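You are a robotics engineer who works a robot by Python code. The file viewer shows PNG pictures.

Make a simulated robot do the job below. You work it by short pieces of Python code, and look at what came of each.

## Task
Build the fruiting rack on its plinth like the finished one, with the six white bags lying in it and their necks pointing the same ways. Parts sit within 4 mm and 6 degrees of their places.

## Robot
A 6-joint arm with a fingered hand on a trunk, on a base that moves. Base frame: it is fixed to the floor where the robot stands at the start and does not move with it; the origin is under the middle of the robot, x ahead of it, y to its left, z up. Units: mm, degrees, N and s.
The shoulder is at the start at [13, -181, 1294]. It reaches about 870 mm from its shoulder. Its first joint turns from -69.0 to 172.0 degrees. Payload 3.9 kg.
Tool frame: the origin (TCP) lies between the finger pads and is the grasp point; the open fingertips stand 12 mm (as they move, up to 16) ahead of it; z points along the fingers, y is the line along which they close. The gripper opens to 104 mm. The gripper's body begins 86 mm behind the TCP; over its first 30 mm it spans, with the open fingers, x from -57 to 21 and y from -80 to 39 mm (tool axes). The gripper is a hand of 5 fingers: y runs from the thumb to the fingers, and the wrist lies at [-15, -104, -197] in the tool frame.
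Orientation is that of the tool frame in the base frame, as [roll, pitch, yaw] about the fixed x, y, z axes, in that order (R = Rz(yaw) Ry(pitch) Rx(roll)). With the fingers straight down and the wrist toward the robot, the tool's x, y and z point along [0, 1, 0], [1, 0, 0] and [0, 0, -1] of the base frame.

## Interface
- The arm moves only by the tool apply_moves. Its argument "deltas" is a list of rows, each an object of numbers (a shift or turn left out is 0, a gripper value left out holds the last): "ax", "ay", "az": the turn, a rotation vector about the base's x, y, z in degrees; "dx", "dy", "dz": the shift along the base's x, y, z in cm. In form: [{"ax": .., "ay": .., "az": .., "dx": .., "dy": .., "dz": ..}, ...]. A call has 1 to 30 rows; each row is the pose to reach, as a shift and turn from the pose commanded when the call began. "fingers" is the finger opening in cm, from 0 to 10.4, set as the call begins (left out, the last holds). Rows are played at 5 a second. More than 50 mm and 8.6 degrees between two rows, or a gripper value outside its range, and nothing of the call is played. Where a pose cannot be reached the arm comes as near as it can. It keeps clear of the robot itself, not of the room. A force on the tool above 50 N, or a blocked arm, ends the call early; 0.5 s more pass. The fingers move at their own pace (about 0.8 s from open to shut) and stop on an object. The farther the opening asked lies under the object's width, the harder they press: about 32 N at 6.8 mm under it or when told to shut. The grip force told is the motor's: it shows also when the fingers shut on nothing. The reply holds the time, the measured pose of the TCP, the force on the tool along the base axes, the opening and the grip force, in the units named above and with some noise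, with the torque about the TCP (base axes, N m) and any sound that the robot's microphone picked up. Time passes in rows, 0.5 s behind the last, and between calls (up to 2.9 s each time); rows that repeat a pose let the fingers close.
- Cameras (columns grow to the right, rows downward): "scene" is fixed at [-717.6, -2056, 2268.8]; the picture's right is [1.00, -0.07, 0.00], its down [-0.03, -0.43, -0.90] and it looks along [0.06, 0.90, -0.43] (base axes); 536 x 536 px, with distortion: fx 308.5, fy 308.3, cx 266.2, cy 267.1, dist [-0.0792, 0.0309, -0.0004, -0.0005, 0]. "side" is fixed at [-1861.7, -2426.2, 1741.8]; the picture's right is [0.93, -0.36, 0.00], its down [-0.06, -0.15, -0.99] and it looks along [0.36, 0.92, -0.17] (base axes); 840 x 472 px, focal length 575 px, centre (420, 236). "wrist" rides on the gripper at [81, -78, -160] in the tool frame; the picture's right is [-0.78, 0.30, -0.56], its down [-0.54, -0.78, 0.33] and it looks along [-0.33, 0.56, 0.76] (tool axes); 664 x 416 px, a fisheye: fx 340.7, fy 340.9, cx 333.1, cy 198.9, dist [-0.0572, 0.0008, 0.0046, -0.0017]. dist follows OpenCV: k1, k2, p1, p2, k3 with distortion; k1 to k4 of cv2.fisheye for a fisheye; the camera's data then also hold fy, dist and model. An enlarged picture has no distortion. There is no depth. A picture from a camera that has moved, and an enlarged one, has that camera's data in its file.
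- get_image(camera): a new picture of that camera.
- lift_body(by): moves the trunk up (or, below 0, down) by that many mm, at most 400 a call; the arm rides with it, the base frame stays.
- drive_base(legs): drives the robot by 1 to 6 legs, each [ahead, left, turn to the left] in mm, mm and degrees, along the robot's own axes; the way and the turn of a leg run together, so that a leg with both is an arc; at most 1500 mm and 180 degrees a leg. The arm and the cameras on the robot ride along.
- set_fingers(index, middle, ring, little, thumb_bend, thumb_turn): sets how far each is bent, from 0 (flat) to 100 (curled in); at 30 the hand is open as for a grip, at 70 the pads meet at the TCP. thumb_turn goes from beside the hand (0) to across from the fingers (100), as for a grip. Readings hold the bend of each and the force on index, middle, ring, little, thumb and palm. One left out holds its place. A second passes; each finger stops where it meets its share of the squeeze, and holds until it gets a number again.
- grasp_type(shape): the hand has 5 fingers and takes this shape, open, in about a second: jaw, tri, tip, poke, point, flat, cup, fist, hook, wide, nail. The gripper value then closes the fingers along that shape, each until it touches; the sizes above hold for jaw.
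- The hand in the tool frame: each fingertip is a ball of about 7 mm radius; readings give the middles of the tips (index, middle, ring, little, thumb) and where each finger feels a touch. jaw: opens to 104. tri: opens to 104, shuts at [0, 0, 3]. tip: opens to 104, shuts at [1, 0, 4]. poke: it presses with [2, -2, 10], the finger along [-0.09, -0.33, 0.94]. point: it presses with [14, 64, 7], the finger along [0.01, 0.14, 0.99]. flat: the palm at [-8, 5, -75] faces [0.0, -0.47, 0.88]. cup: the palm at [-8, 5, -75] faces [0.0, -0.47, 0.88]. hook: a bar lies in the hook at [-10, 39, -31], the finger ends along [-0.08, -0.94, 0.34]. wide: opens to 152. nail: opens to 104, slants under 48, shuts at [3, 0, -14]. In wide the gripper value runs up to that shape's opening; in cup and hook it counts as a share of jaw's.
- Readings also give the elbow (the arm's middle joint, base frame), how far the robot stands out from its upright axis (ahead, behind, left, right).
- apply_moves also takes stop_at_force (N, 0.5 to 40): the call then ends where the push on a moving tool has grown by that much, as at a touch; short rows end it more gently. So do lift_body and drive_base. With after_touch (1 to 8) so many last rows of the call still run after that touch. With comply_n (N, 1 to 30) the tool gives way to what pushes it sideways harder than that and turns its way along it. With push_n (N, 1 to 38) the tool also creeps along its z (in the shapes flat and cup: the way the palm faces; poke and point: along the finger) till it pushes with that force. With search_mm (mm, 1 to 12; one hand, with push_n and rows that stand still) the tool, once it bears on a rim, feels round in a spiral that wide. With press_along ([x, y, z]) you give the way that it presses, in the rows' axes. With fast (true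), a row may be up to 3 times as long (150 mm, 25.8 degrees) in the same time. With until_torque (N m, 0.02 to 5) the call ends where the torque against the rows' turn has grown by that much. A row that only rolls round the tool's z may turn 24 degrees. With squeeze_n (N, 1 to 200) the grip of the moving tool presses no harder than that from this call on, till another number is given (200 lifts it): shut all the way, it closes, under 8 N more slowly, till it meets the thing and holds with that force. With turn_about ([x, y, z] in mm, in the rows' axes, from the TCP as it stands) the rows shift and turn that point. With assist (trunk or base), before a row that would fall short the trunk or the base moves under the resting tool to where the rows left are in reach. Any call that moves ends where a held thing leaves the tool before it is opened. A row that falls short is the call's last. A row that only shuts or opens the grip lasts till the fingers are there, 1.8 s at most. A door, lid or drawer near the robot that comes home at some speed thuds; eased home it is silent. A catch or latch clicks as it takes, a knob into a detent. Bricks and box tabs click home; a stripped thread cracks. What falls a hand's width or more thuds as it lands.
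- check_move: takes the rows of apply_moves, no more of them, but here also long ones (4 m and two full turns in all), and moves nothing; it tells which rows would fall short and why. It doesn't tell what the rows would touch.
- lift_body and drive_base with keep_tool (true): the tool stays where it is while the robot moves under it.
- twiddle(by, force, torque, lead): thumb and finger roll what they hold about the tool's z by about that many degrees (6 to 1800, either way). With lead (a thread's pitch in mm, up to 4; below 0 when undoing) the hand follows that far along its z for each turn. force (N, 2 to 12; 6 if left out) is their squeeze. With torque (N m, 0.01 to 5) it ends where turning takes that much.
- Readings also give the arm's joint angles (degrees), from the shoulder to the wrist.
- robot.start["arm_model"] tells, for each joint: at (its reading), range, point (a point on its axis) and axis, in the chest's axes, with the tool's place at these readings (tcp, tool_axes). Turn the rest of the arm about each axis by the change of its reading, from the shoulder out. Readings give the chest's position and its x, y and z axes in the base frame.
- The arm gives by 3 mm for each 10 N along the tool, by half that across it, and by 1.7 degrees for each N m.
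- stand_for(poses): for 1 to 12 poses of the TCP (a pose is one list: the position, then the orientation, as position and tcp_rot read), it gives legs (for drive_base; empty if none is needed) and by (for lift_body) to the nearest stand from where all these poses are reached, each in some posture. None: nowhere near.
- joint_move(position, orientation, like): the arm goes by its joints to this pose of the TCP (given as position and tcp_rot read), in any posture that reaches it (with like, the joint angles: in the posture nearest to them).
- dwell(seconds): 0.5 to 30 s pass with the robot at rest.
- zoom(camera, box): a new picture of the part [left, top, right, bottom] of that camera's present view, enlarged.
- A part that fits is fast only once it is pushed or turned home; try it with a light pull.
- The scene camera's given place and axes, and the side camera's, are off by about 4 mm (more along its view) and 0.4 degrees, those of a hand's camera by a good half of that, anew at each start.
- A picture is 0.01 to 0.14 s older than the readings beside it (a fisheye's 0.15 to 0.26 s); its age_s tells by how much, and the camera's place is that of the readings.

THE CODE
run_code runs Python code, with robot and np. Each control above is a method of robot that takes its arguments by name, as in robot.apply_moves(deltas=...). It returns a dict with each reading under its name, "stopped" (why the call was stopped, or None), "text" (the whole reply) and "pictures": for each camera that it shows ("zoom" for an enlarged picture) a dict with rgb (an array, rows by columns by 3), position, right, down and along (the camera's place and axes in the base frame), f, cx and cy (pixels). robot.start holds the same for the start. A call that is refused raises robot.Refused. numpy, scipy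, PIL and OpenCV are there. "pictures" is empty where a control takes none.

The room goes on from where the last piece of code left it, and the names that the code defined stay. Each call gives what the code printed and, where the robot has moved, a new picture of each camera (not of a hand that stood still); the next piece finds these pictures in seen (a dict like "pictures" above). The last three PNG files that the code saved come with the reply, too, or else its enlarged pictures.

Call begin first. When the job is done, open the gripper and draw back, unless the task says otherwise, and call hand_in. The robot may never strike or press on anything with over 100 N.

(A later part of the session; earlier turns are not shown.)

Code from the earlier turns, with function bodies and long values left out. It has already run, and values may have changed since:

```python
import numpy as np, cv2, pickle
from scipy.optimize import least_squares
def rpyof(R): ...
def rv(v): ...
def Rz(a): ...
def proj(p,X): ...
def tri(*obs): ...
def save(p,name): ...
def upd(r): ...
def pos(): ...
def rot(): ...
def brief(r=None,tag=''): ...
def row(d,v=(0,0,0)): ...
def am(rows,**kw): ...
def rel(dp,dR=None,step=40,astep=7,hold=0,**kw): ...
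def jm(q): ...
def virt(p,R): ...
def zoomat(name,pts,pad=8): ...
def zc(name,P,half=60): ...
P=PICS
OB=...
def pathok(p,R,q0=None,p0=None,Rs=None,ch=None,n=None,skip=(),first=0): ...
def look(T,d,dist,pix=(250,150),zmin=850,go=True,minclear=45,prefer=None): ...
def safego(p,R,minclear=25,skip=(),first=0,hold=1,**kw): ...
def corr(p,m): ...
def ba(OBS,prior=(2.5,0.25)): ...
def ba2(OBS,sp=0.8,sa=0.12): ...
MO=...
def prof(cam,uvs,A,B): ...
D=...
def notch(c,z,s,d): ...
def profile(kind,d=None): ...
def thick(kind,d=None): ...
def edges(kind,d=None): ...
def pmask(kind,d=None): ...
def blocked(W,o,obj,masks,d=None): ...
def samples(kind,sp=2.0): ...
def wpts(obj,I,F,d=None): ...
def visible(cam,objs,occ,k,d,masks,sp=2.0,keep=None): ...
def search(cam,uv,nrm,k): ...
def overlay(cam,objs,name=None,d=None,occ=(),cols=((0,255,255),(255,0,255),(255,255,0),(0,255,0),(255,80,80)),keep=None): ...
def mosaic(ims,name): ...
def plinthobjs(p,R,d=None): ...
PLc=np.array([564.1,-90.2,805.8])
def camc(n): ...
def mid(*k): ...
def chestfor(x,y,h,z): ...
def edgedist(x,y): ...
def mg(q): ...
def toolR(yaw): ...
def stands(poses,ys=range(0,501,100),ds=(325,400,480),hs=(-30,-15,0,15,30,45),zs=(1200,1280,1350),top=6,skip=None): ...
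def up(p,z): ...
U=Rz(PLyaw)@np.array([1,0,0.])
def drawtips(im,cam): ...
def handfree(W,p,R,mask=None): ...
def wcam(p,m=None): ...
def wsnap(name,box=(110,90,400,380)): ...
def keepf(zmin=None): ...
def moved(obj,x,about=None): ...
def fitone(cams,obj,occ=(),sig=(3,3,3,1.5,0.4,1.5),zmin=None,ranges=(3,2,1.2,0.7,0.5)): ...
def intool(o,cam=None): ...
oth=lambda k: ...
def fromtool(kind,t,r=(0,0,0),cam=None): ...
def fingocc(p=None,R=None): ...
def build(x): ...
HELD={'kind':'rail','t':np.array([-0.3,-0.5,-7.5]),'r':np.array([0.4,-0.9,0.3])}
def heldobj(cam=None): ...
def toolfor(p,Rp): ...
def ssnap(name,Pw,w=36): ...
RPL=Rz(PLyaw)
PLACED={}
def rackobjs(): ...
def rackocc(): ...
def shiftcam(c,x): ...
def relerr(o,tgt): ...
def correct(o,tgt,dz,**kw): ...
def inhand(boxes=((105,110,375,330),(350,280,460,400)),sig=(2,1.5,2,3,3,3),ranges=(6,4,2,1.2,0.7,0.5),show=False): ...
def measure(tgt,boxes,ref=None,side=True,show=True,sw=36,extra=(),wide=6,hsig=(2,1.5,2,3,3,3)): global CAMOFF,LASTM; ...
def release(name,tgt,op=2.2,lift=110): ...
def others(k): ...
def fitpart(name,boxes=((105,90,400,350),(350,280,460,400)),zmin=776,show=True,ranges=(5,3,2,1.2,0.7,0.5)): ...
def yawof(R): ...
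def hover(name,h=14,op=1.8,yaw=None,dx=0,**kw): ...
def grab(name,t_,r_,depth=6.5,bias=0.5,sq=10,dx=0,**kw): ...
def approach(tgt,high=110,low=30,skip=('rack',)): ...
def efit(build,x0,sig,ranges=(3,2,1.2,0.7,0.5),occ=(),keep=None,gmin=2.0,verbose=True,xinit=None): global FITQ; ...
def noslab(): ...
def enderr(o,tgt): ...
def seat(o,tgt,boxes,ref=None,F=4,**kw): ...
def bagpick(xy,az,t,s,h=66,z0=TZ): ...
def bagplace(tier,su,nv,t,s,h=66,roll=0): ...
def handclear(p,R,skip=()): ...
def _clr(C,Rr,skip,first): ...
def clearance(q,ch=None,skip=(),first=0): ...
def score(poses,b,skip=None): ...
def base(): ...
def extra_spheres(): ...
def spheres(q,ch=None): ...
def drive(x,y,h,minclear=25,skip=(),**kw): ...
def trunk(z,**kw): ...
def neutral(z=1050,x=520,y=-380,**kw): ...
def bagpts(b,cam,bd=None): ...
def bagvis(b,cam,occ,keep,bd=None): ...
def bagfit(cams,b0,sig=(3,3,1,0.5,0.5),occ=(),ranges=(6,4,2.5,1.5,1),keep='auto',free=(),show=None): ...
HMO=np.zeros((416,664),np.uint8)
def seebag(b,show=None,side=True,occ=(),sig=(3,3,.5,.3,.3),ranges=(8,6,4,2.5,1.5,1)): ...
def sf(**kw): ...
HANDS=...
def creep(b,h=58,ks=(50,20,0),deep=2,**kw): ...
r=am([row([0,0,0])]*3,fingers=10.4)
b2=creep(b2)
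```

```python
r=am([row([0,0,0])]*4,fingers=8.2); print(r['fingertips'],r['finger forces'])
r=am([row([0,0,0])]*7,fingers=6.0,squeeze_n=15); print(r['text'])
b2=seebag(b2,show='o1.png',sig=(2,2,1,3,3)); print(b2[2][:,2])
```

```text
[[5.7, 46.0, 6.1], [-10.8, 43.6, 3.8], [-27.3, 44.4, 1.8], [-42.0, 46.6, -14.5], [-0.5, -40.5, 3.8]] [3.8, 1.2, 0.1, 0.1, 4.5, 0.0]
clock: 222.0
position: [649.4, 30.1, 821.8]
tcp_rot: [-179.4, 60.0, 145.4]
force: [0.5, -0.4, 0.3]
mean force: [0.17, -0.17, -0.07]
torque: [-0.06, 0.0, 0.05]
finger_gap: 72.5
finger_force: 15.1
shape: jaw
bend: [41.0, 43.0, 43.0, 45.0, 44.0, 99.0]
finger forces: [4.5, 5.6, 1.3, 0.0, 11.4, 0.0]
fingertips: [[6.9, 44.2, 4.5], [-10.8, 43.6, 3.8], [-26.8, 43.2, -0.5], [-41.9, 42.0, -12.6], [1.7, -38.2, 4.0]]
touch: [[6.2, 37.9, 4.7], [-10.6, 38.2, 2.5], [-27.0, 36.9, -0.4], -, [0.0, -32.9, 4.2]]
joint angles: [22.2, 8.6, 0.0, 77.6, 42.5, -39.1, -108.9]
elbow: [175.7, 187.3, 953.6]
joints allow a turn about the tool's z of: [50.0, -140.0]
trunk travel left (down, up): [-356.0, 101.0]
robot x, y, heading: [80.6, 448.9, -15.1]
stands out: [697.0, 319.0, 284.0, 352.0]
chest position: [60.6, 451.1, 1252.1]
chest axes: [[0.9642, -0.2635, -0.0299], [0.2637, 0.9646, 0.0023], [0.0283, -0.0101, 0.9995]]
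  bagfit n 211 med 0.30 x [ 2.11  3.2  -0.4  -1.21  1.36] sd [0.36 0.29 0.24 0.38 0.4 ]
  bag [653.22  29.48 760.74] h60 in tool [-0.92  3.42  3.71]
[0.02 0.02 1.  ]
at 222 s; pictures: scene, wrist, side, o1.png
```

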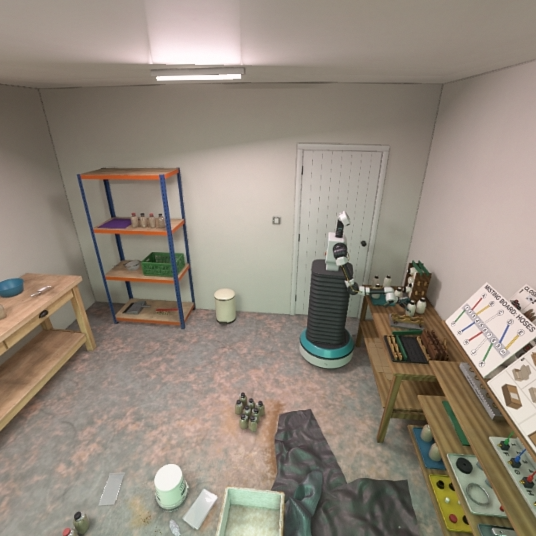

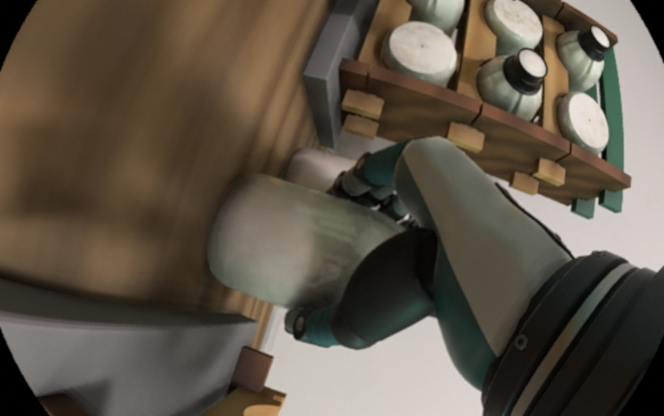

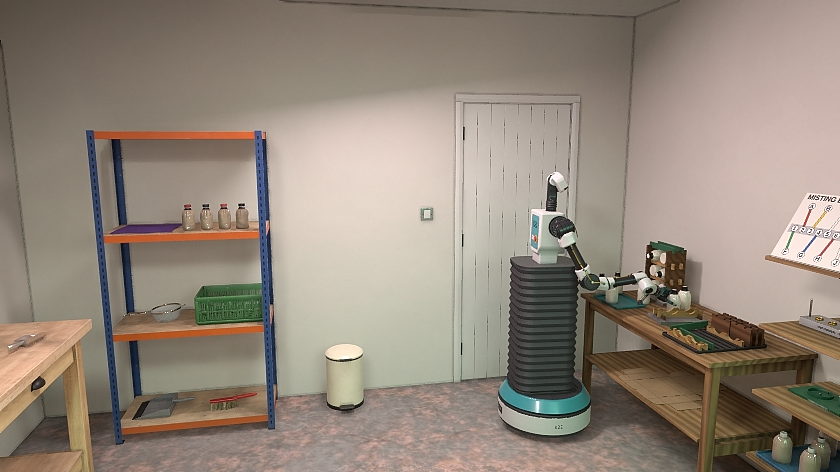

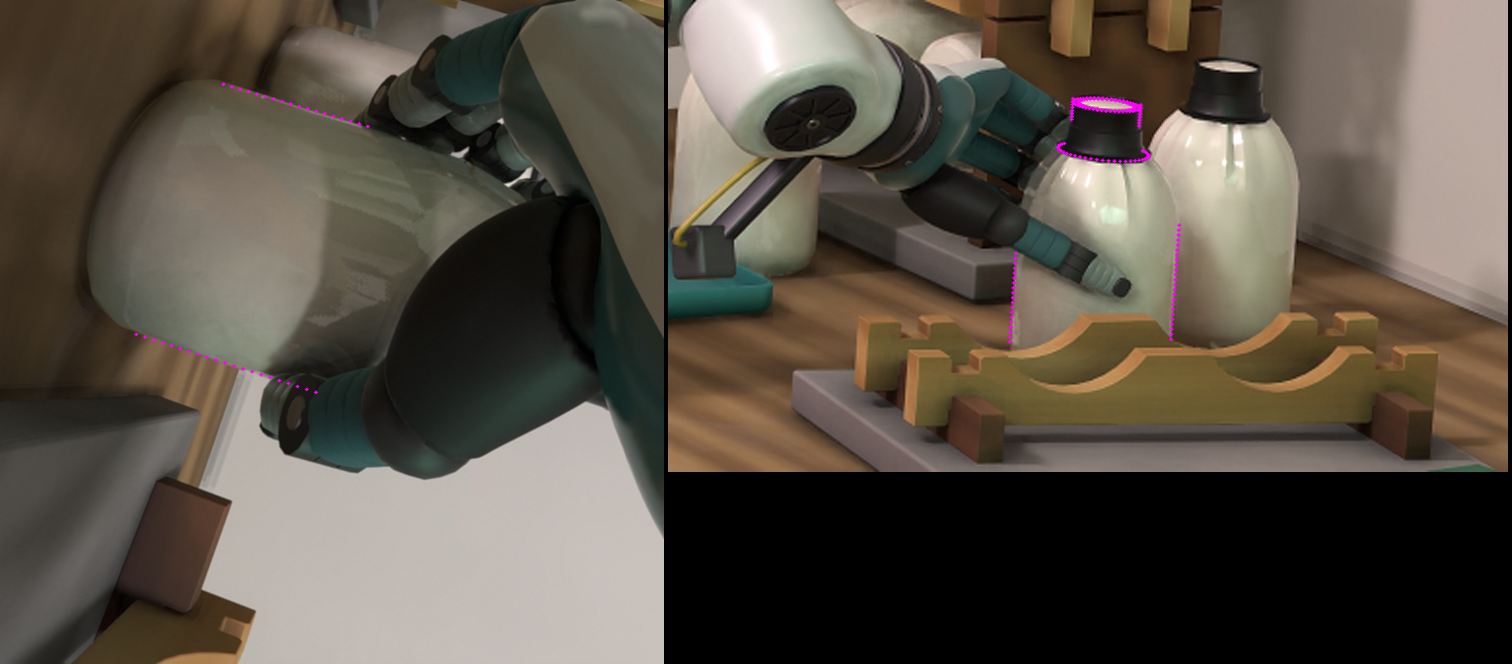

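```python
def setheld(b):
    R=rot(); HELD.update(kind='bag',b0=R.T@(b[1]-pos()),a=R.T@b[2][:,2],Rb=R.T@b[2]); print('  held bottom',HELD['b0'],'axis',HELD['a'],'h at TCP %.1f'%(-HELD['b0']@HELD['a']))
def heldbag(): return ('bag',pos()+rot()@HELD['b0'],rot()@HELD['Rb'])
setheld(b2)
r=rel([0,0,20],step=4,hold=4); brief(r); print(r['mean force'],r['torque'],r['finger forces'])
b2=seebag(heldbag(),show='o1.png',sig=(2,2,2,3,3)); setheld(b2)
```

```text
held bottom [51.13  2.01 33.54] axis [-0.87  0.02 -0.5 ] h at TCP 61.0
 t 223.9 pos [649.8  28.7 841.5] rpy [179.8  60.1 144.7] F [ 0.7  0.4 -2.7] gap 71.3 gf 15.1 
   > touch: [[6.7, 39.6, 4.2], [-10.5, 38.9, 3.1], [-27.0, 36.8, 0.0], -, [0.0, -32.9, 3.9]]
[-0.05, -0.01, -2.83] [0.0, 0.0, 0.03] [4.5, 6.2, 1.9, 0.2, 12.5, 0.0]
  bagfit n 210 med 0.28 x [-0.7   0.79  0.62  0.21  2.48] sd [0.37 0.32 0.22 0.36 0.37]
  bag [650.41  29.42 781.17] h60 in tool [-0.83  3.55  2.32]
  held bottom [52.26  0.83 30.15] axis [-0.88  0.05 -0.46] h at TCP 60.2
at 224 s; pictures: scene, wrist, side, o1.png
```

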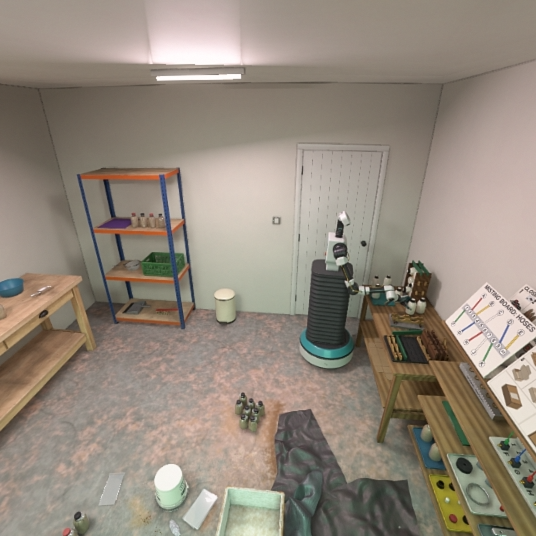

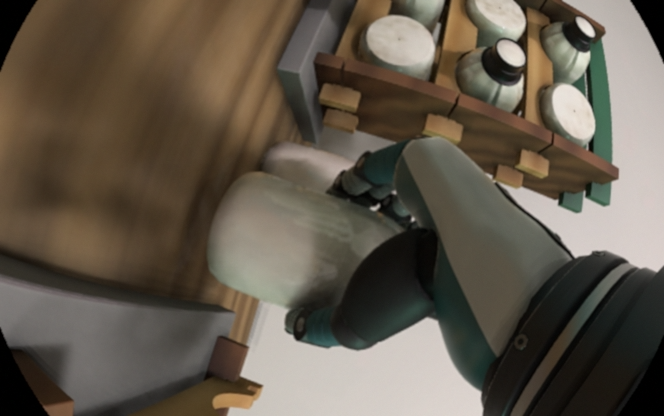

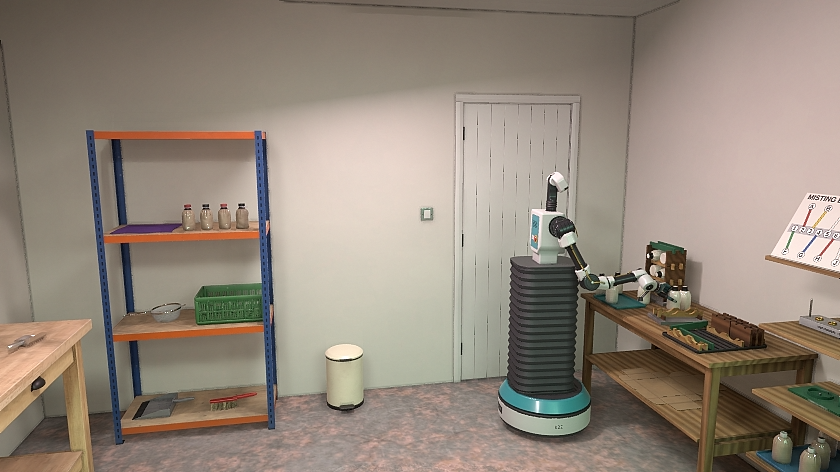

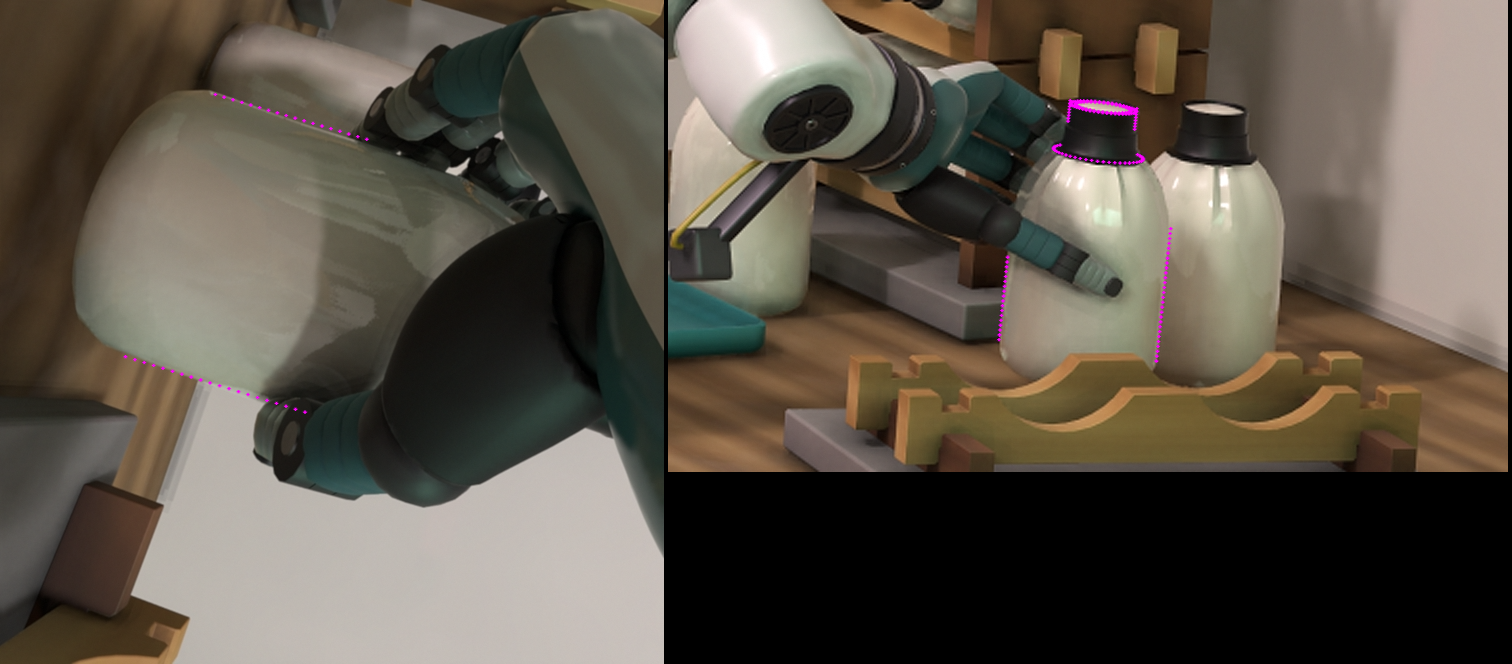

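```python
def fullrack(p,R,pitch=96.,d=None):
    o=plinthobjs(p,R,d)
    for k in range(3):
        o+=[('rail',p+R@[0,s*28,18+pitch*k],R) for s in(-1,1)]+[('panel',p+R@[s*100,0,pitch*(k+1)],R@Rz(90)) for s in(-1,1)]
    return o+[('tie',p+R@[0,s*28,18+pitch*3],R) for s in(-1,1)]
def bagtarget(p,R,tier,su,nv,off=49.5,hz=36.3):
    a=R@[0,nv,0.]; zz=np.array([0,0,1.])
    return ('bag',p+R@[su*48,-nv*off,hz+96*tier],np.array([zz,np.cross(a,zz),a]).T)
PATTERN=[(0,-1,-1),(0,1,1),(1,-1,1),(1,1,-1),(2,-1,-1),(2,1,1)]
# model frame: local y = the viewing direction (about +x), local x = to the right
Rm=Rz(-9.65-90); pm=np.array([729.3,271.2,0])+Rm@[0,64.6,0]+[0,0,809]
mb=[bagtarget(pm,Rm,*t) for t in PATTERN]
ci=[wcam(P[n]) for n in('i_2','i_3')]; cj=[wcam(P[n]) for n in('j_1','j_2')]
HM=HMO
def kf(obj,W,cam): return handfree(W,cam['tcp'],cam['R'])
# start from the hand-picked corners
pts={'L3b_o':[-105.8,-64.6,194.2],'L3b_i':[-94.2,-64.6,194.2],'R3b_i':[94.2,-64.6,194.2],'R3b_o':[105.8,-64.6,194.2],'R2b_i':[94.2,-64.6,98.2],'R2b_o':[105.8,-64.6,98.2],'L2b_o':[-105.8,-64.6,98.2],'Ltop_o':[-105.8,-64.6,288],'Ltop_i':[-94.2,-64.6,288],'Rs_i':[94.2,-64.6,-23.6],'Rs_o':[105.8,-64.6,-23.6]}
def rr(x):
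    out=[]
    for k,L in pts.items():
        for n,uv in MO[k]: out+=list(proj(corr(wcam(P[n]),x[4:10] if n[0]=='i' else x[10:16]),pm+x[:3]+Rz(x[3])@Rm@L)-uv)
    return np.r_[np.array(out)/2,x[4:]/np.tile([1.5]*3+[.25]*3,2)]
s=least_squares(rr,np.zeros(16),loss='soft_l1'); print(s.x,np.abs(s.fun[:-12]*2).mean())
def build(x):
    return [corr(c,x[4:10]) for c in ci]+[corr(c,x[10:16]) for c in cj],fullrack(pm+x[:3],Rz(x[3])@Rm,96+x[16]),dict(D,PH=D['PH']+x[17],TH=D['TH']+x[18])
mb=[bagtarget(pm+s.x[:3],Rz(s.x[3])@Rm,*t)+(2,) for t in PATTERN]
x,sd=efit(build,np.r_[s.x,0,0,0],[3,3,3,1]+([1.5]*3+[.25]*3)*2+[1,1,1],occ=mb,keep=kf,ranges=(2.5,1.5,1,0.6)); print(x)
cams,objs,d_=build(x); mosaic([overlay(c,objs,occ=mb,d=d_,keep=kf) for c in(cams[0],cams[2])],'o2.png')
pM,RM=pm+x[:3],Rz(x[3])@Rm
for i,t in enumerate(PATTERN):
    if t[2]>0: continue
    b=bagfit(cams,bagtarget(pM,RM,*t),sig=(2,2,3,1,1),occ=objs+[m for j,m in enumerate(mb) if j!=i],keep=kf,show='o1.png' if i==4 else None,ranges=(4,2.5,1.5,1))
    print(t,'bottom',(b[1]-pM)@RM,'top',(b[1]+b[2][:,2]*136-pM)@RM)
cn={'i_2':cams[0],'i_3':cams[1],'j_1':cams[2],'j_2':cams[3]}
for k in('dotTR','dotML','neckTL','neckMR','neckBL'): print(k,(tri(*[(cn[n],uv) for n,uv in MO[k]])[0]-pM)@RM)
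```

```text
[ 2.5  -1.17 -4.17  0.19 -0.48 -0.46  0.28  0.06 -0.03  0.09 -0.36  0.43 -0.44  0.12  0.03  0.08] 1.0625880388546443
  fit n 5684 med|e| 0.18 inl 0.73
[ 2.42 -1.53 -3.47  0.32 -0.38 -0.71  0.83  0.07  0.1  -0.   -0.84  0.11 -0.71  0.04  0.16 -0.05  0.21  0.3  -0.03]
  bagfit n 553 med 0.37 x [ 3.99 -0.58  1.23 -0.34 -1.28] sd [0.36 0.17 0.08 0.14 0.26]
(0, -1, -1) bottom [-47.03  48.25  41.76] top [-47.84 -87.71  38.73]
  bagfit n 563 med 0.29 x [ 2.33 -0.05  0.98  0.17  0.23] sd [0.34 0.13 0.1  0.12 0.28]
(1, 1, -1) bottom [ 47.86  48.52 134.37] top [ 48.27 -87.48 134.91]
  bagfit n 425 med 0.39 x [ 2.16 -0.16  0.82 -0.43 -1.43] sd [0.3  0.23 0.1  0.2  0.25]
(2, -1, -1) bottom [-47.35  48.66 232.11] top [-48.36 -87.3  228.72]
dotTR [ 47.99 -49.77 230.42]
dotML [-48.46 -49.4  133.93]
neckTL [-47.71 -88.52 231.11]
neckMR [ 48.05 -87.84 134.05]
neckBL [-47.88 -87.61  37.81]
at 224 s; pictures: o2.png, o1.png
```

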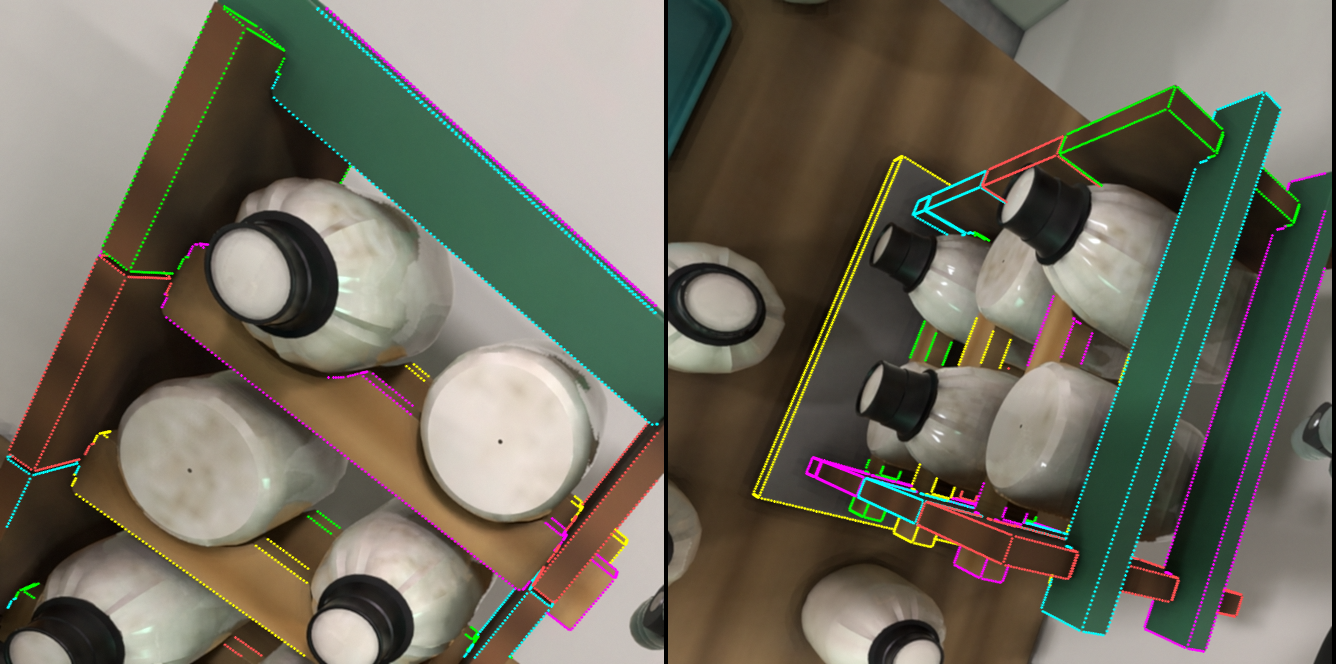

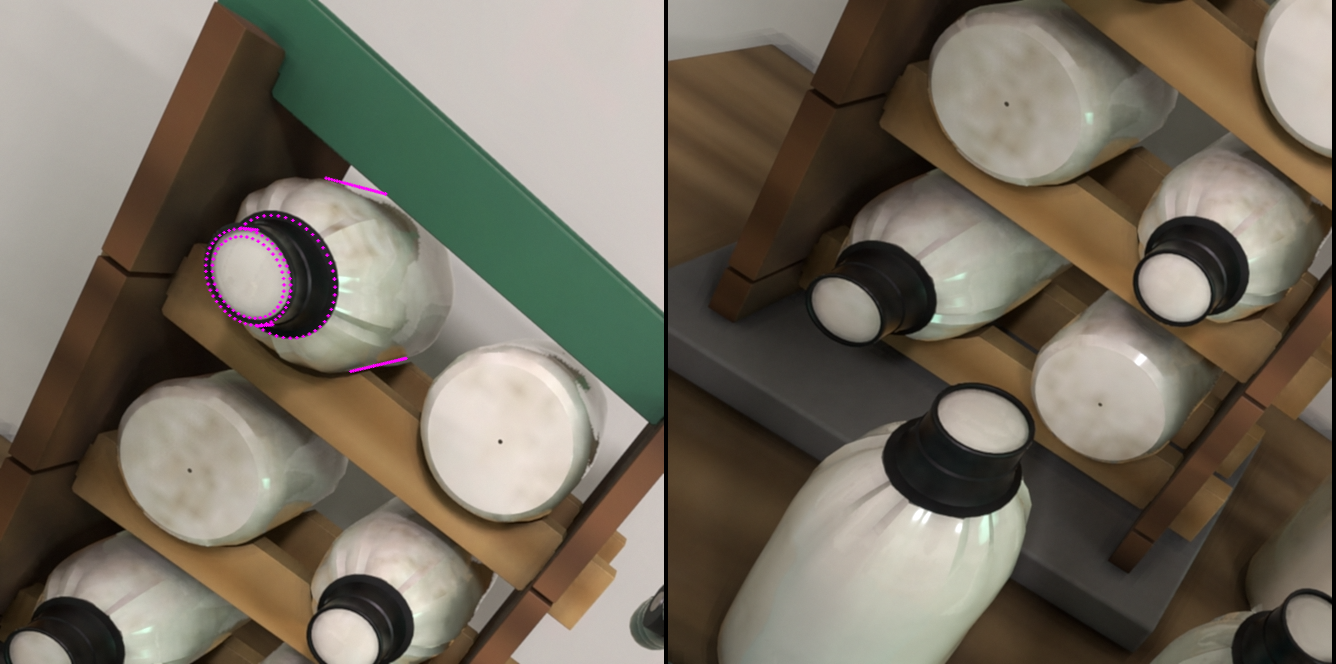

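```python
bp = r'''
def btgt(tier,su,nv): return bagtarget(PLc,RPL,tier,su,nv,off=48.6,hz=38.)
def bagtool(tg,roll=0):
    "tool pose for the held bag at tg, with the closing line level"
    a=HELD['a']; y=np.array([0,1.,0]); y=y-a*(a@y); y/=np.linalg.norm(y); A=tg[2][:,2]; Y=rv(A*roll)@U
    R=np.array([A,Y,np.cross(A,Y)]).T@np.array([a,y,np.cross(a,y)])
    return tg[1]-R@HELD['b0'],R
def bagerr(b,tg):
    e=[((b[1]+b[2][:,2]*h)-(tg[1]+tg[2][:,2]*h))@RPL for h in(0,50,136)]
    print('  BAG err (U,V,z): bottom',e[0],'mid',e[1],'top',e[2],'angle %.1f'%np.degrees(np.arccos(min(1,b[2][:,2]@tg[2][:,2])))); return e[1]
'''
open('/workdir/bp.py','w').write(bp); exec(bp)
OB.pop('bag2')
tg=btgt(0,-1,-1); p,R=bagtool(tg); print(p,rpyof(R))
safego(pos()+[0,0,90],rot(),step=15,skip=('table','rack','rackS','rackR'),minclear=10)
safego([590,-20,985],rot(),step=20)
safego(up(p,140),R,step=25,astep=4)
safego(up(p,35),R,step=15,hold=2,minclear=5)
b=seebag(heldbag(),show='o1.png',sig=(3,3,2,4,4)); setheld(b); bagerr(b,tg)
```

```text
[511.69 -83.48 846.24] [180.   -27.66  67.45]
path True [ 24.19  10.5    0.    92.73  34.89 -52.45 -94.5 ] 33 0.33 (32.0, 'bag1', 2)
 t 225.6 pos [646.8  29.9 933. ] rpy [-180.    60.1  144.8] F [ 0.7  0.2 -3.1] gap 71.2 gf 15.2 
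   > touch: [[5.7, 39.5, 4.6], [-10.4, 37.5, 2.6], [-27.4, 36.2, 0.1], -, [0.5, -33.3, 4.7]]
path True [ 18.79  26.27   0.   105.33  44.33 -55.52 -84.7 ] 38 0.35 (76.0, 'bag1', 30)
 t 226.9 pos [591.  -21.  983.8] rpy [179.6  60.1 144.6] F [ 0.3  0.6 -1.9] gap 70.6 gf 14.7 
   > touch: [[6.1, 39.4, 3.7], [-9.6, 37.8, 2.7], [-25.6, 37.2, -0.3], -, [0.6, -34.3, 4.0]]
path True [ 27.9   44.79   0.    90.28  62.39 -74.73  18.77] 39 0.29 (91.0, 'rackR', 30)
 t 233.1 pos [511.7 -82.6 986.7] rpy [-179.9  -27.9   67.6] F [ 0.4  0.4 -2.7] gap 71.0 gf 15.2 
   > touch: [[6.5, 39.4, 3.9], [-10.0, 38.4, 2.9], [-27.0, 37.0, -0.6], -, [-0.1, -34.7, 3.2]]
path True [ 23.41  38.2    0.    80.39  59.64 -65.19   8.24] 44 0.3 (15.0, 'rackR', 30)
 t 235.4 pos [513.6 -84.3 880.7] rpy [-179.9  -27.3   67.2] F [ 0.5 -0.2 -2.9] gap 71.0 gf 15.0 
   > touch: [[5.7, 39.1, 3.7], [-11.0, 37.9, 2.4], [-27.7, 36.7, -1.5], -, [0.1, -33.4, 4.2]]
  bagfit n 208 med 0.20 x [ 0.3  -2.45 -0.22  1.57 -3.31] sd [0.45 0.18 1.36 0.19 0.41]
  bag [539.4  -29.62 874.14] h60 in tool [-1.56  2.04  4.01]
  held bottom [50.67  2.65 33.53] axis [-0.87 -0.01 -0.49] h at TCP 60.6
  BAG err (U,V,z): bottom [ 4.11 -0.09 30.34] mid [ 1.16  0.03 32.24] top [-3.91  0.25 35.5 ] angle 4.0
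at 235 s; pictures: scene, wrist, side, o1.png
```

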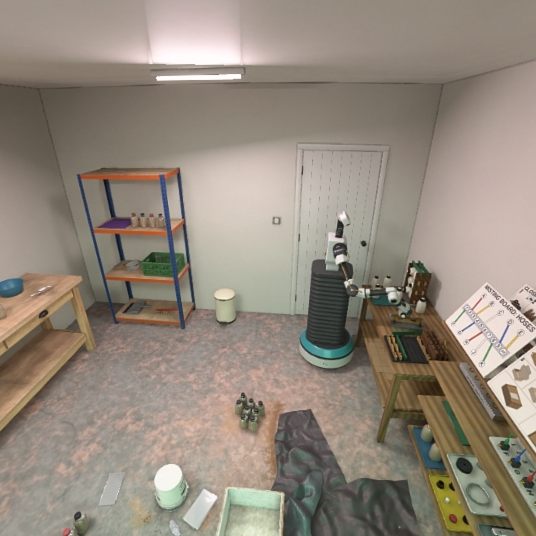

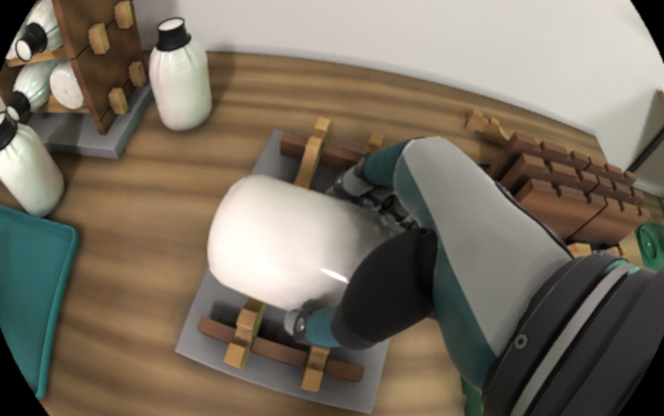

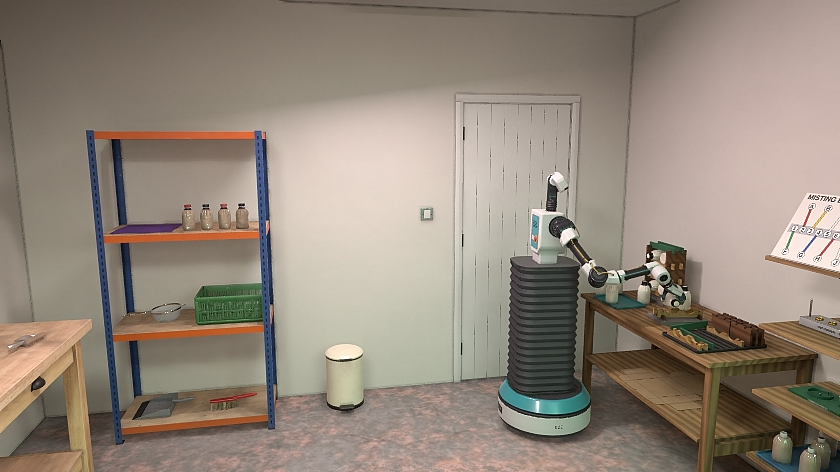

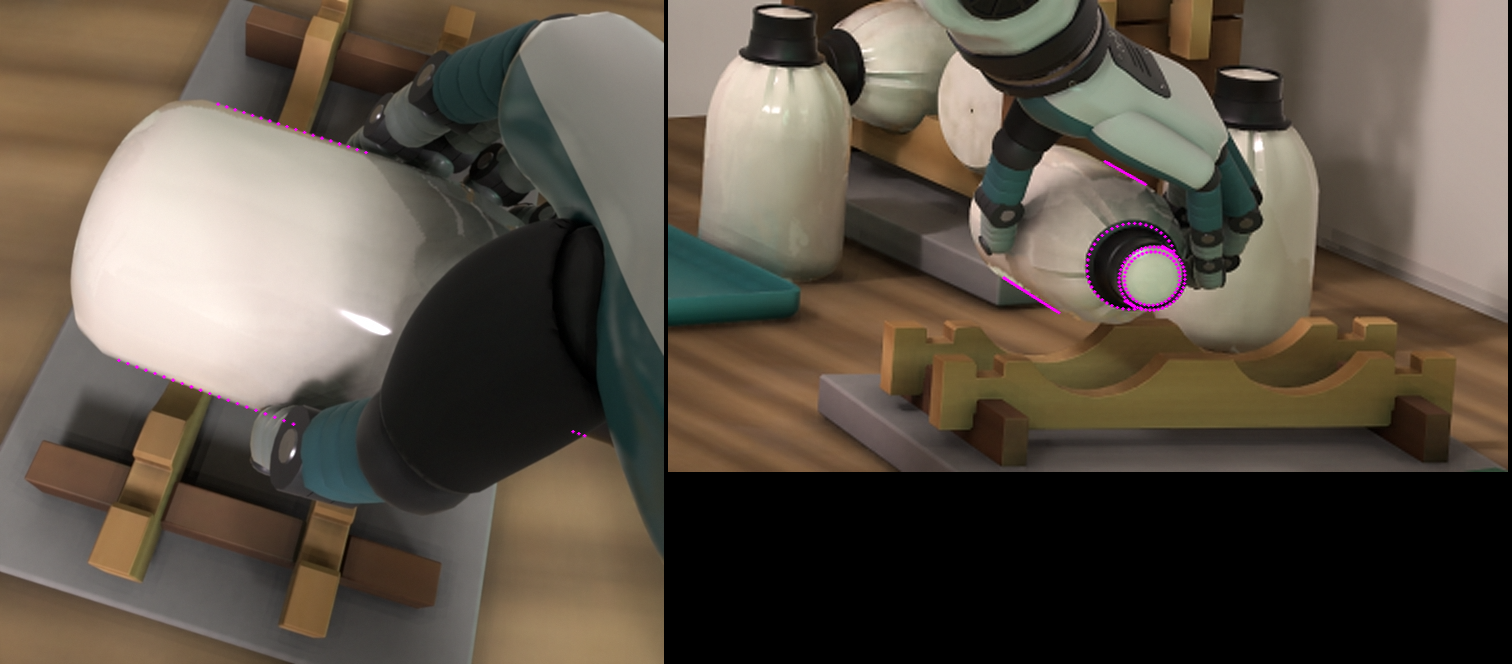

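```python
bq = r'''
def fitcam(c,occ=(),ref=None):
    "correct a picture's camera against my rack"
    ref=noslab() if ref is None else ref; occ=list(occ)+rackocc()+[o for o in rackobjs() if not any(o[0]==r[0] and np.allclose(o[1],r[1]) for r in ref)]
    if c['cam']=='wrist':
        x,sd=efit(lambda x:([shiftcam(c,x)],ref,D),np.zeros(6),[1.5,1.5,1.5,.25,.25,.25],keep=keepf(),ranges=(5,3,2,1.2,0.7,0.5),occ=occ); print('  camoff',x); return shiftcam(c,x),x
    x,sd=efit(lambda x:([corr(c,np.r_[0,0,0,x])],ref,D),np.zeros(3),[.05,.05,.03],ranges=(4,3,2,1.2,0.8),occ=occ); return corr(c,np.r_[0,0,0,x]),x
def bagmeasure(tg,show='o1.png'):
    hb=heldbag(); a=wsnap('k1',(130,100,440,416)); a,xc=fitcam(a,occ=[hb+(3,)])
    s_=ssnap('k2',hb[1]+hb[2][:,2]*68-[0,0,20],36); s_['occ']=[('sphere',pos()+rot()@np.array(c,float),np.eye(3),r) for c,r in HANDS]
    Rr=rv(xc[3:]); b0=('bag',pos()+Rr@(hb[1]-pos())+xc[:3],Rr@hb[2])
    b=bagfit([a,s_],b0,sig=(2,2,0.7,3,3),occ=rackobjs()+rackocc(),show=show,ranges=(6,4,2.5,1.5,1))
    setheld(('bag',pos()+Rr.T@(b[1]-pos()-xc[:3]),Rr.T@b[2])); bagerr(b,tg); return b,xc
def bagcorrect(b,xc,tg,dz,**kw):
    A=b[2][:,2]; B=tg[2][:,2]; ax=np.cross(A,B); dR=rv(ax/np.linalg.norm(ax)*np.degrees(np.arcsin(np.linalg.norm(ax))))
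    tcp=pos()+xc[:3]; new=tg[1]+B*55+[0,0,dz]+dR@(tcp-b[1]-A*55)
    r=rel(new-tcp,dR,step=5,astep=1.5,hold=2,**kw); brief(r); return r
'''
open('/workdir/bq.py','w').write(bq); exec(bq)
b,xc=bagmeasure(tg,None); bagcorrect(b,xc,tg,9)
b,xc=bagmeasure(tg,None); bagcorrect(b,xc,tg,5)
r=rel([0,0,-10],step=1.5,stop_at_force=3.0); brief(r)
r=upd(robot.dwell(seconds=0.6)); print(r['mean force'])
b,xc=bagmeasure(tg)
```

```text
fit n 607 med|e| 0.25 inl 0.67
  camoff [-0.22 -0.23 -0.5  -0.18 -0.24 -0.1 ]
  bagfit n 206 med 0.23 x [-0.59  0.24  0.07 -0.11  0.06] sd [0.33 0.13 0.66 0.14 0.32]
  held bottom [50.92  2.37 32.97] axis [-0.87 -0.01 -0.49] h at TCP 60.6
  BAG err (U,V,z): bottom [ 3.82 -0.42 30.39] mid [ 0.89 -0.29 32.35] top [-4.15 -0.08 35.73] angle 4.0
 t 236.8 pos [514.  -83.3 856.9] rpy [-179.7  -29.3   70.5] F [ 1.5  0.2 -3.1] gap 71.0 gf 14.9 
   > touch: [[5.6, 39.0, 4.0], [-11.1, 38.4, 2.0], [-28.2, 37.1, -1.1], -, [0.4, -34.1, 4.0]]
  fit n 627 med|e| 0.28 inl 0.62
  camoff [-0.7  -2.3  -0.57 -0.13 -0.07 -0.21]
  bagfit n 201 med 0.28 x [-1.11 -0.02 -0.05  0.21 -0.82] sd [0.36 0.14 0.67 0.16 0.34]
  held bottom [51.08  2.46 32.77] axis [-0.87 -0.02 -0.5 ] h at TCP 60.7
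  BAG err (U,V,z): bottom [ 0.71 -1.03  8.84] mid [ 0.09 -1.02  9.58] top [-0.97 -1.   10.85] angle 1.1
 t 237.6 pos [514.2 -82.9 852.1] rpy [-179.7  -30.6   71.5] F [-0.1  0.8 -2.9] gap 71.0 gf 14.8 
   > touch: [[6.2, 39.2, 3.7], [-12.0, 38.4, 2.4], [-26.3, 37.1, -1.5], -, [0.1, -33.9, 3.4]]
 t 239.6 pos [513.4 -82.1 846.4] rpy [-179.7  -30.6   71.5] F [-0.3 -0.1 -1.8] gap 71.0 gf 15.1 STOP:stopped in row 7: the force on the tool changed by as much as was asked; the commanded pose now lies on the row's line, as far along as the tool got
   > touch: [[5.6, 39.3, 4.3], [-11.3, 38.4, 1.7], [-26.4, 37.3, -1.2], -, [-0.3, -34.3, 4.3]]
[-0.01, 0.1, -1.22]
  fit n 674 med|e| 0.21 inl 0.72
  camoff [ 0.21 -2.47 -0.38 -0.23 -0.15 -0.26]
  bagfit n 190 med 0.31 x [-0.5   0.52 -0.02 -0.38 -0.26] sd [0.41 0.15 0.67 0.18 0.38]
  held bottom [51.2   2.41 32.6 ] axis [-0.86 -0.02 -0.51] h at TCP 60.7
  BAG err (U,V,z): bottom [-0.39  0.15 -0.06] mid [-0.04  0.15  0.07] top [0.56 0.16 0.29] angle 0.4
at 240 s; pictures: scene, wrist, side, o1.png
```

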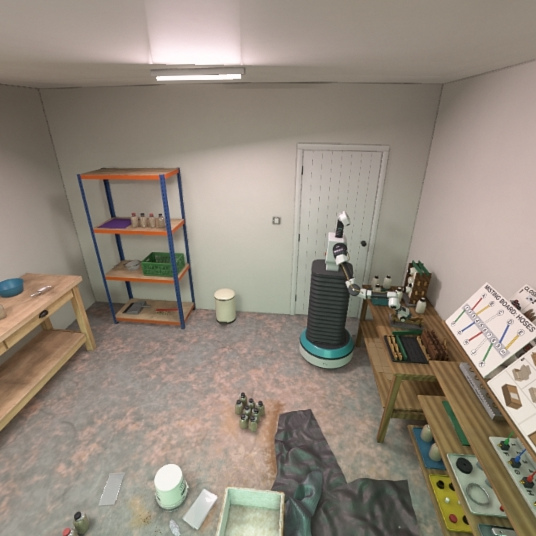

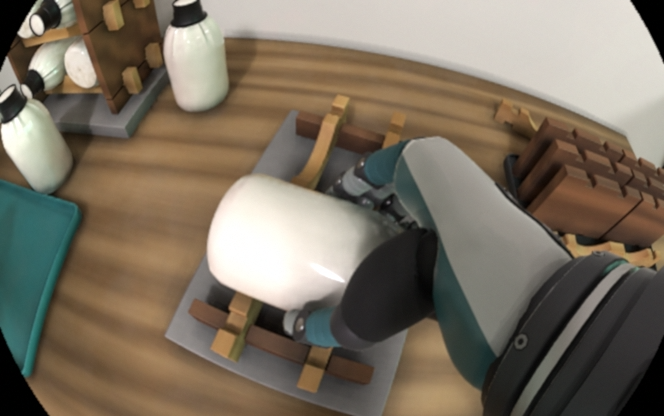

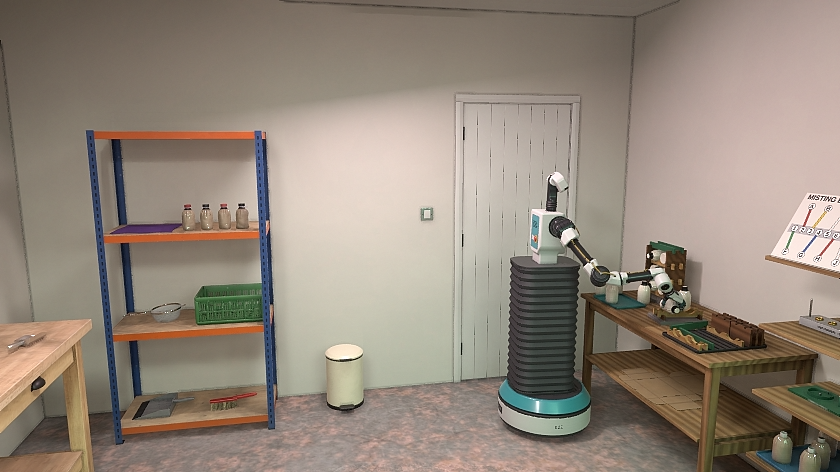

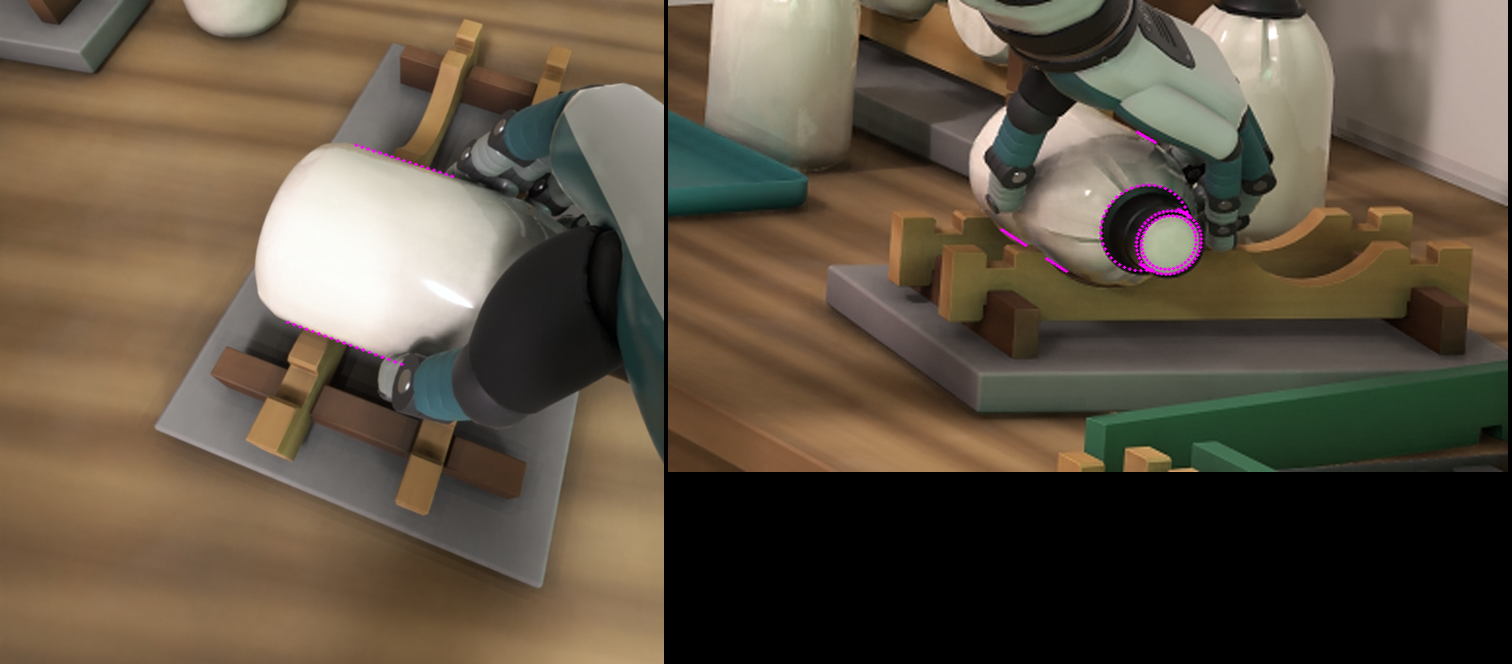

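```python
br = r'''
def bagrelease(name,tg,op=8.6):
    r=am([row([0,0,0])]*5,fingers=op); brief(r); print(r['finger forces'],r['fingertips'])
    HELD['kind']=None
    r=rel([0,0,45],step=5); brief(r); brief(rel([0,0,55],step=15))
    PLACED[name]=tg
def bagcheck(name,tg,show='o1.png',side=True):
    b0=PLACED.pop(name); v=virt(pos(),rot())
    W=np.array([tg[1]+tg[2]@[x,y,h] for x in(-45,45) for y in(-90,90) for h in(-15,150)]); uv=proj(v,W)
    lo=np.maximum(uv.min(0),[80,0]); hi=np.minimum(uv.max(0),[430,416])
    a,xc=fitcam(wsnap('k1',(lo[0],lo[1],hi[0],hi[1])),occ=[b0+(3,)]); cams=[a]
    if side: s_=ssnap('k2',tg[1]+tg[2][:,2]*68-[0,0,20],36); s_['occ']=[('sphere',pos()+rot()@np.array(c,float),np.eye(3),r) for c,r in HANDS]; cams.append(s_)
    b=bagfit(cams,b0,sig=(1,1,4,1.5,1.5),occ=rackobjs()+rackocc(),show=show,ranges=(6,4,2.5,1.5,1)); PLACED[name]=b; return bagerr(b,tg)
'''
open('/workdir/br.py','w').write(br); exec(br)
bagrelease('B2',tg)
OB['rackB']=(list(tg[1]+tg[2][:,2]*68),-20,[36,68,37])
if look(tg[1]+tg[2][:,2]*100,[0.2,0.1,-1],290,pix=(230,190),prefer=rot(),minclear=35): bagcheck('B2',tg)
```

```text
t 242.0 pos [514.3 -81.9 846.9] rpy [-179.8  -30.5   71.6] F [-0.6  0.2  0. ] gap 88.3 gf 0.1 
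[0.0, 0.1, 0.1, 0.0, 0.0, 0.0] [[5.4, 49.5, 3.6], [-10.9, 51.0, 4.1], [-26.6, 50.5, 0.7], [-43.5, 49.6, -16.5], [-0.4, -51.0, 3.9]]
 t 244.3 pos [513.  -81.4 892.2] rpy [-179.7  -30.5   71.5] F [ 0.   0.6 -0.5] gap 88.3 gf 0.2 
 t 245.6 pos [511.8 -82.6 947.5] rpy [-179.8  -30.5   71.6] F [ 0.3 -0.1  0.6] gap 88.3 gf 0.0 
look [ 460.71 -196.63  937.24] [-162.22  -12.3    77.27] [ 62.24  36.21   0.    34.52  37.41 -89.12 -28.48] 25 0.09 (36.0, 'rackB', 3)
 t 247.7 pos [ 461.9 -195.9  935.5] rpy [-162.2  -12.1   77.1] F [-0.9 -0.1 -0.6] gap 88.3 gf 0.0 
  fit n 996 med|e| 0.26 inl 0.62
  camoff [ 0.7  -3.81 -1.18  0.06  0.18  0.04]
  bagfit n 350 med 0.25 x [-0.01 -0.33  1.89  0.13  0.44] sd [0.23 0.14 0.09 0.14 0.21]
  BAG err (U,V,z): bottom [ 0.18 -1.89 -0.52] mid [ 0.29 -1.89 -0.13] top [ 0.48 -1.89  0.53] angle 0.5
at 248 s; pictures: scene, wrist, side, o1.png
```

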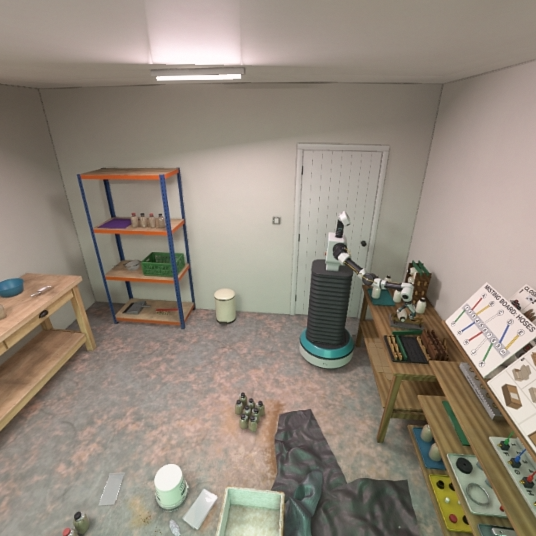

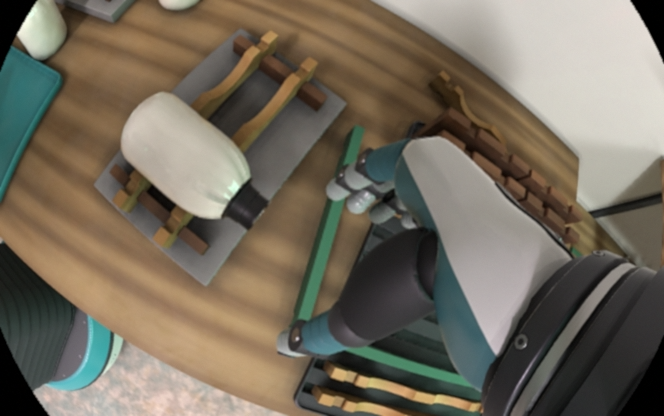

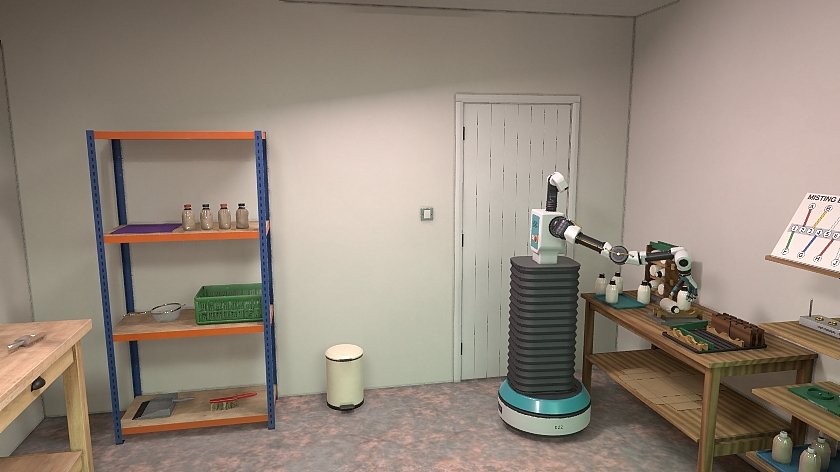

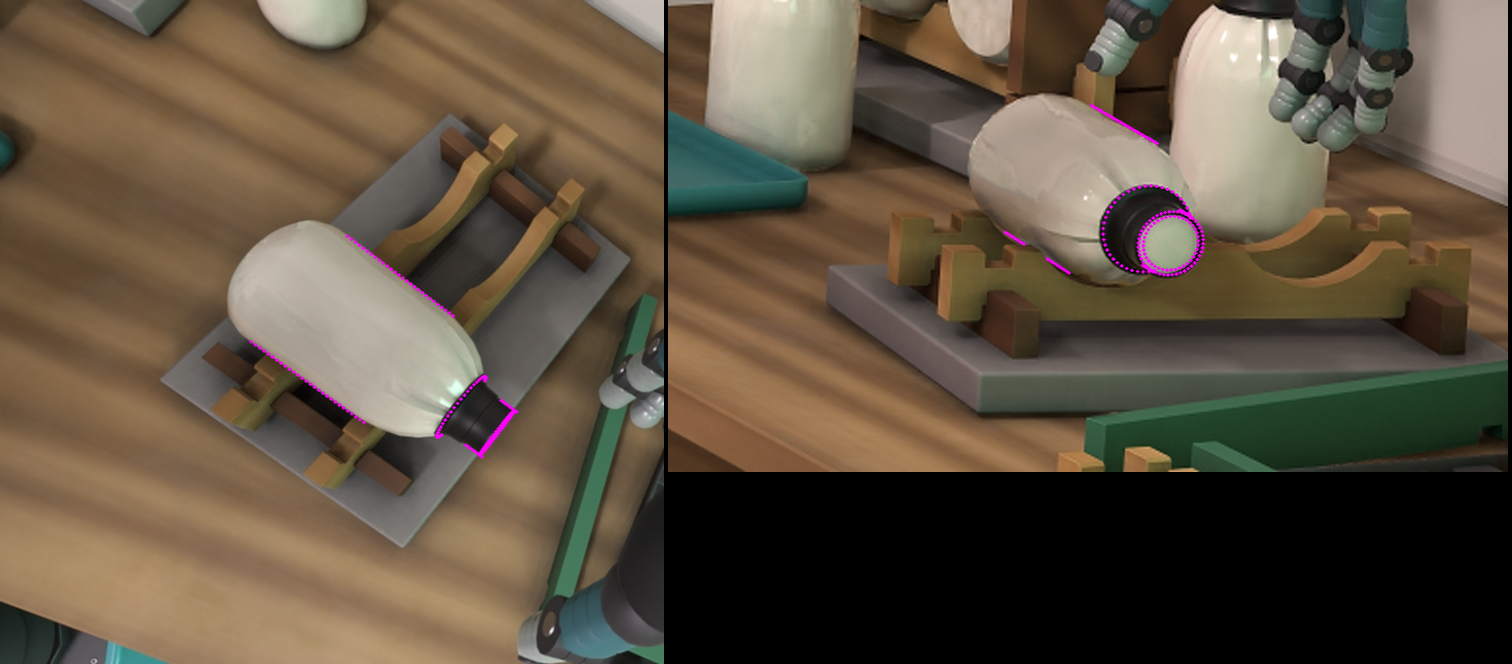

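```python
a=wsnap('k1',(95,70,290,290)); hb=PLACED.pop('B2')
a,xc=fitcam(a,occ=[hb+(3,)],ref=rackobjs())
b=bagfit([a],hb,sig=(.3,.3,4,.3,.3),occ=rackobjs(),ranges=(4,2.5,1.5,1)); bagerr(b,tg); PLACED['B2']=hb
im=overlay(a,rackobjs(),occ=[hb],keep=keepf())
W,T,K=bagpts(b,a)
for u in proj(a,W[K!=3]): cv2.circle(im,(int(u[0]),int(u[1])),1,(255,0,0),-1)
save(im,'o1.png')
```

```text
fit n 925 med|e| 0.18 inl 0.78
  camoff [-0.26 -4.07 -3.05  0.39 -0.23 -0.09]
  bagfit n 188 med 0.17 x [-0.05  0.14  0.17 -0.11 -0.39] sd [0.29 0.13 0.1  0.14 0.25]
  BAG err (U,V,z): bottom [ 0.17 -2.06 -0.12] mid [ 0.18 -2.06 -0.07] top [ 0.2  -2.06  0.01] angle 0.1
at 248 s; pictures: o1.png
```

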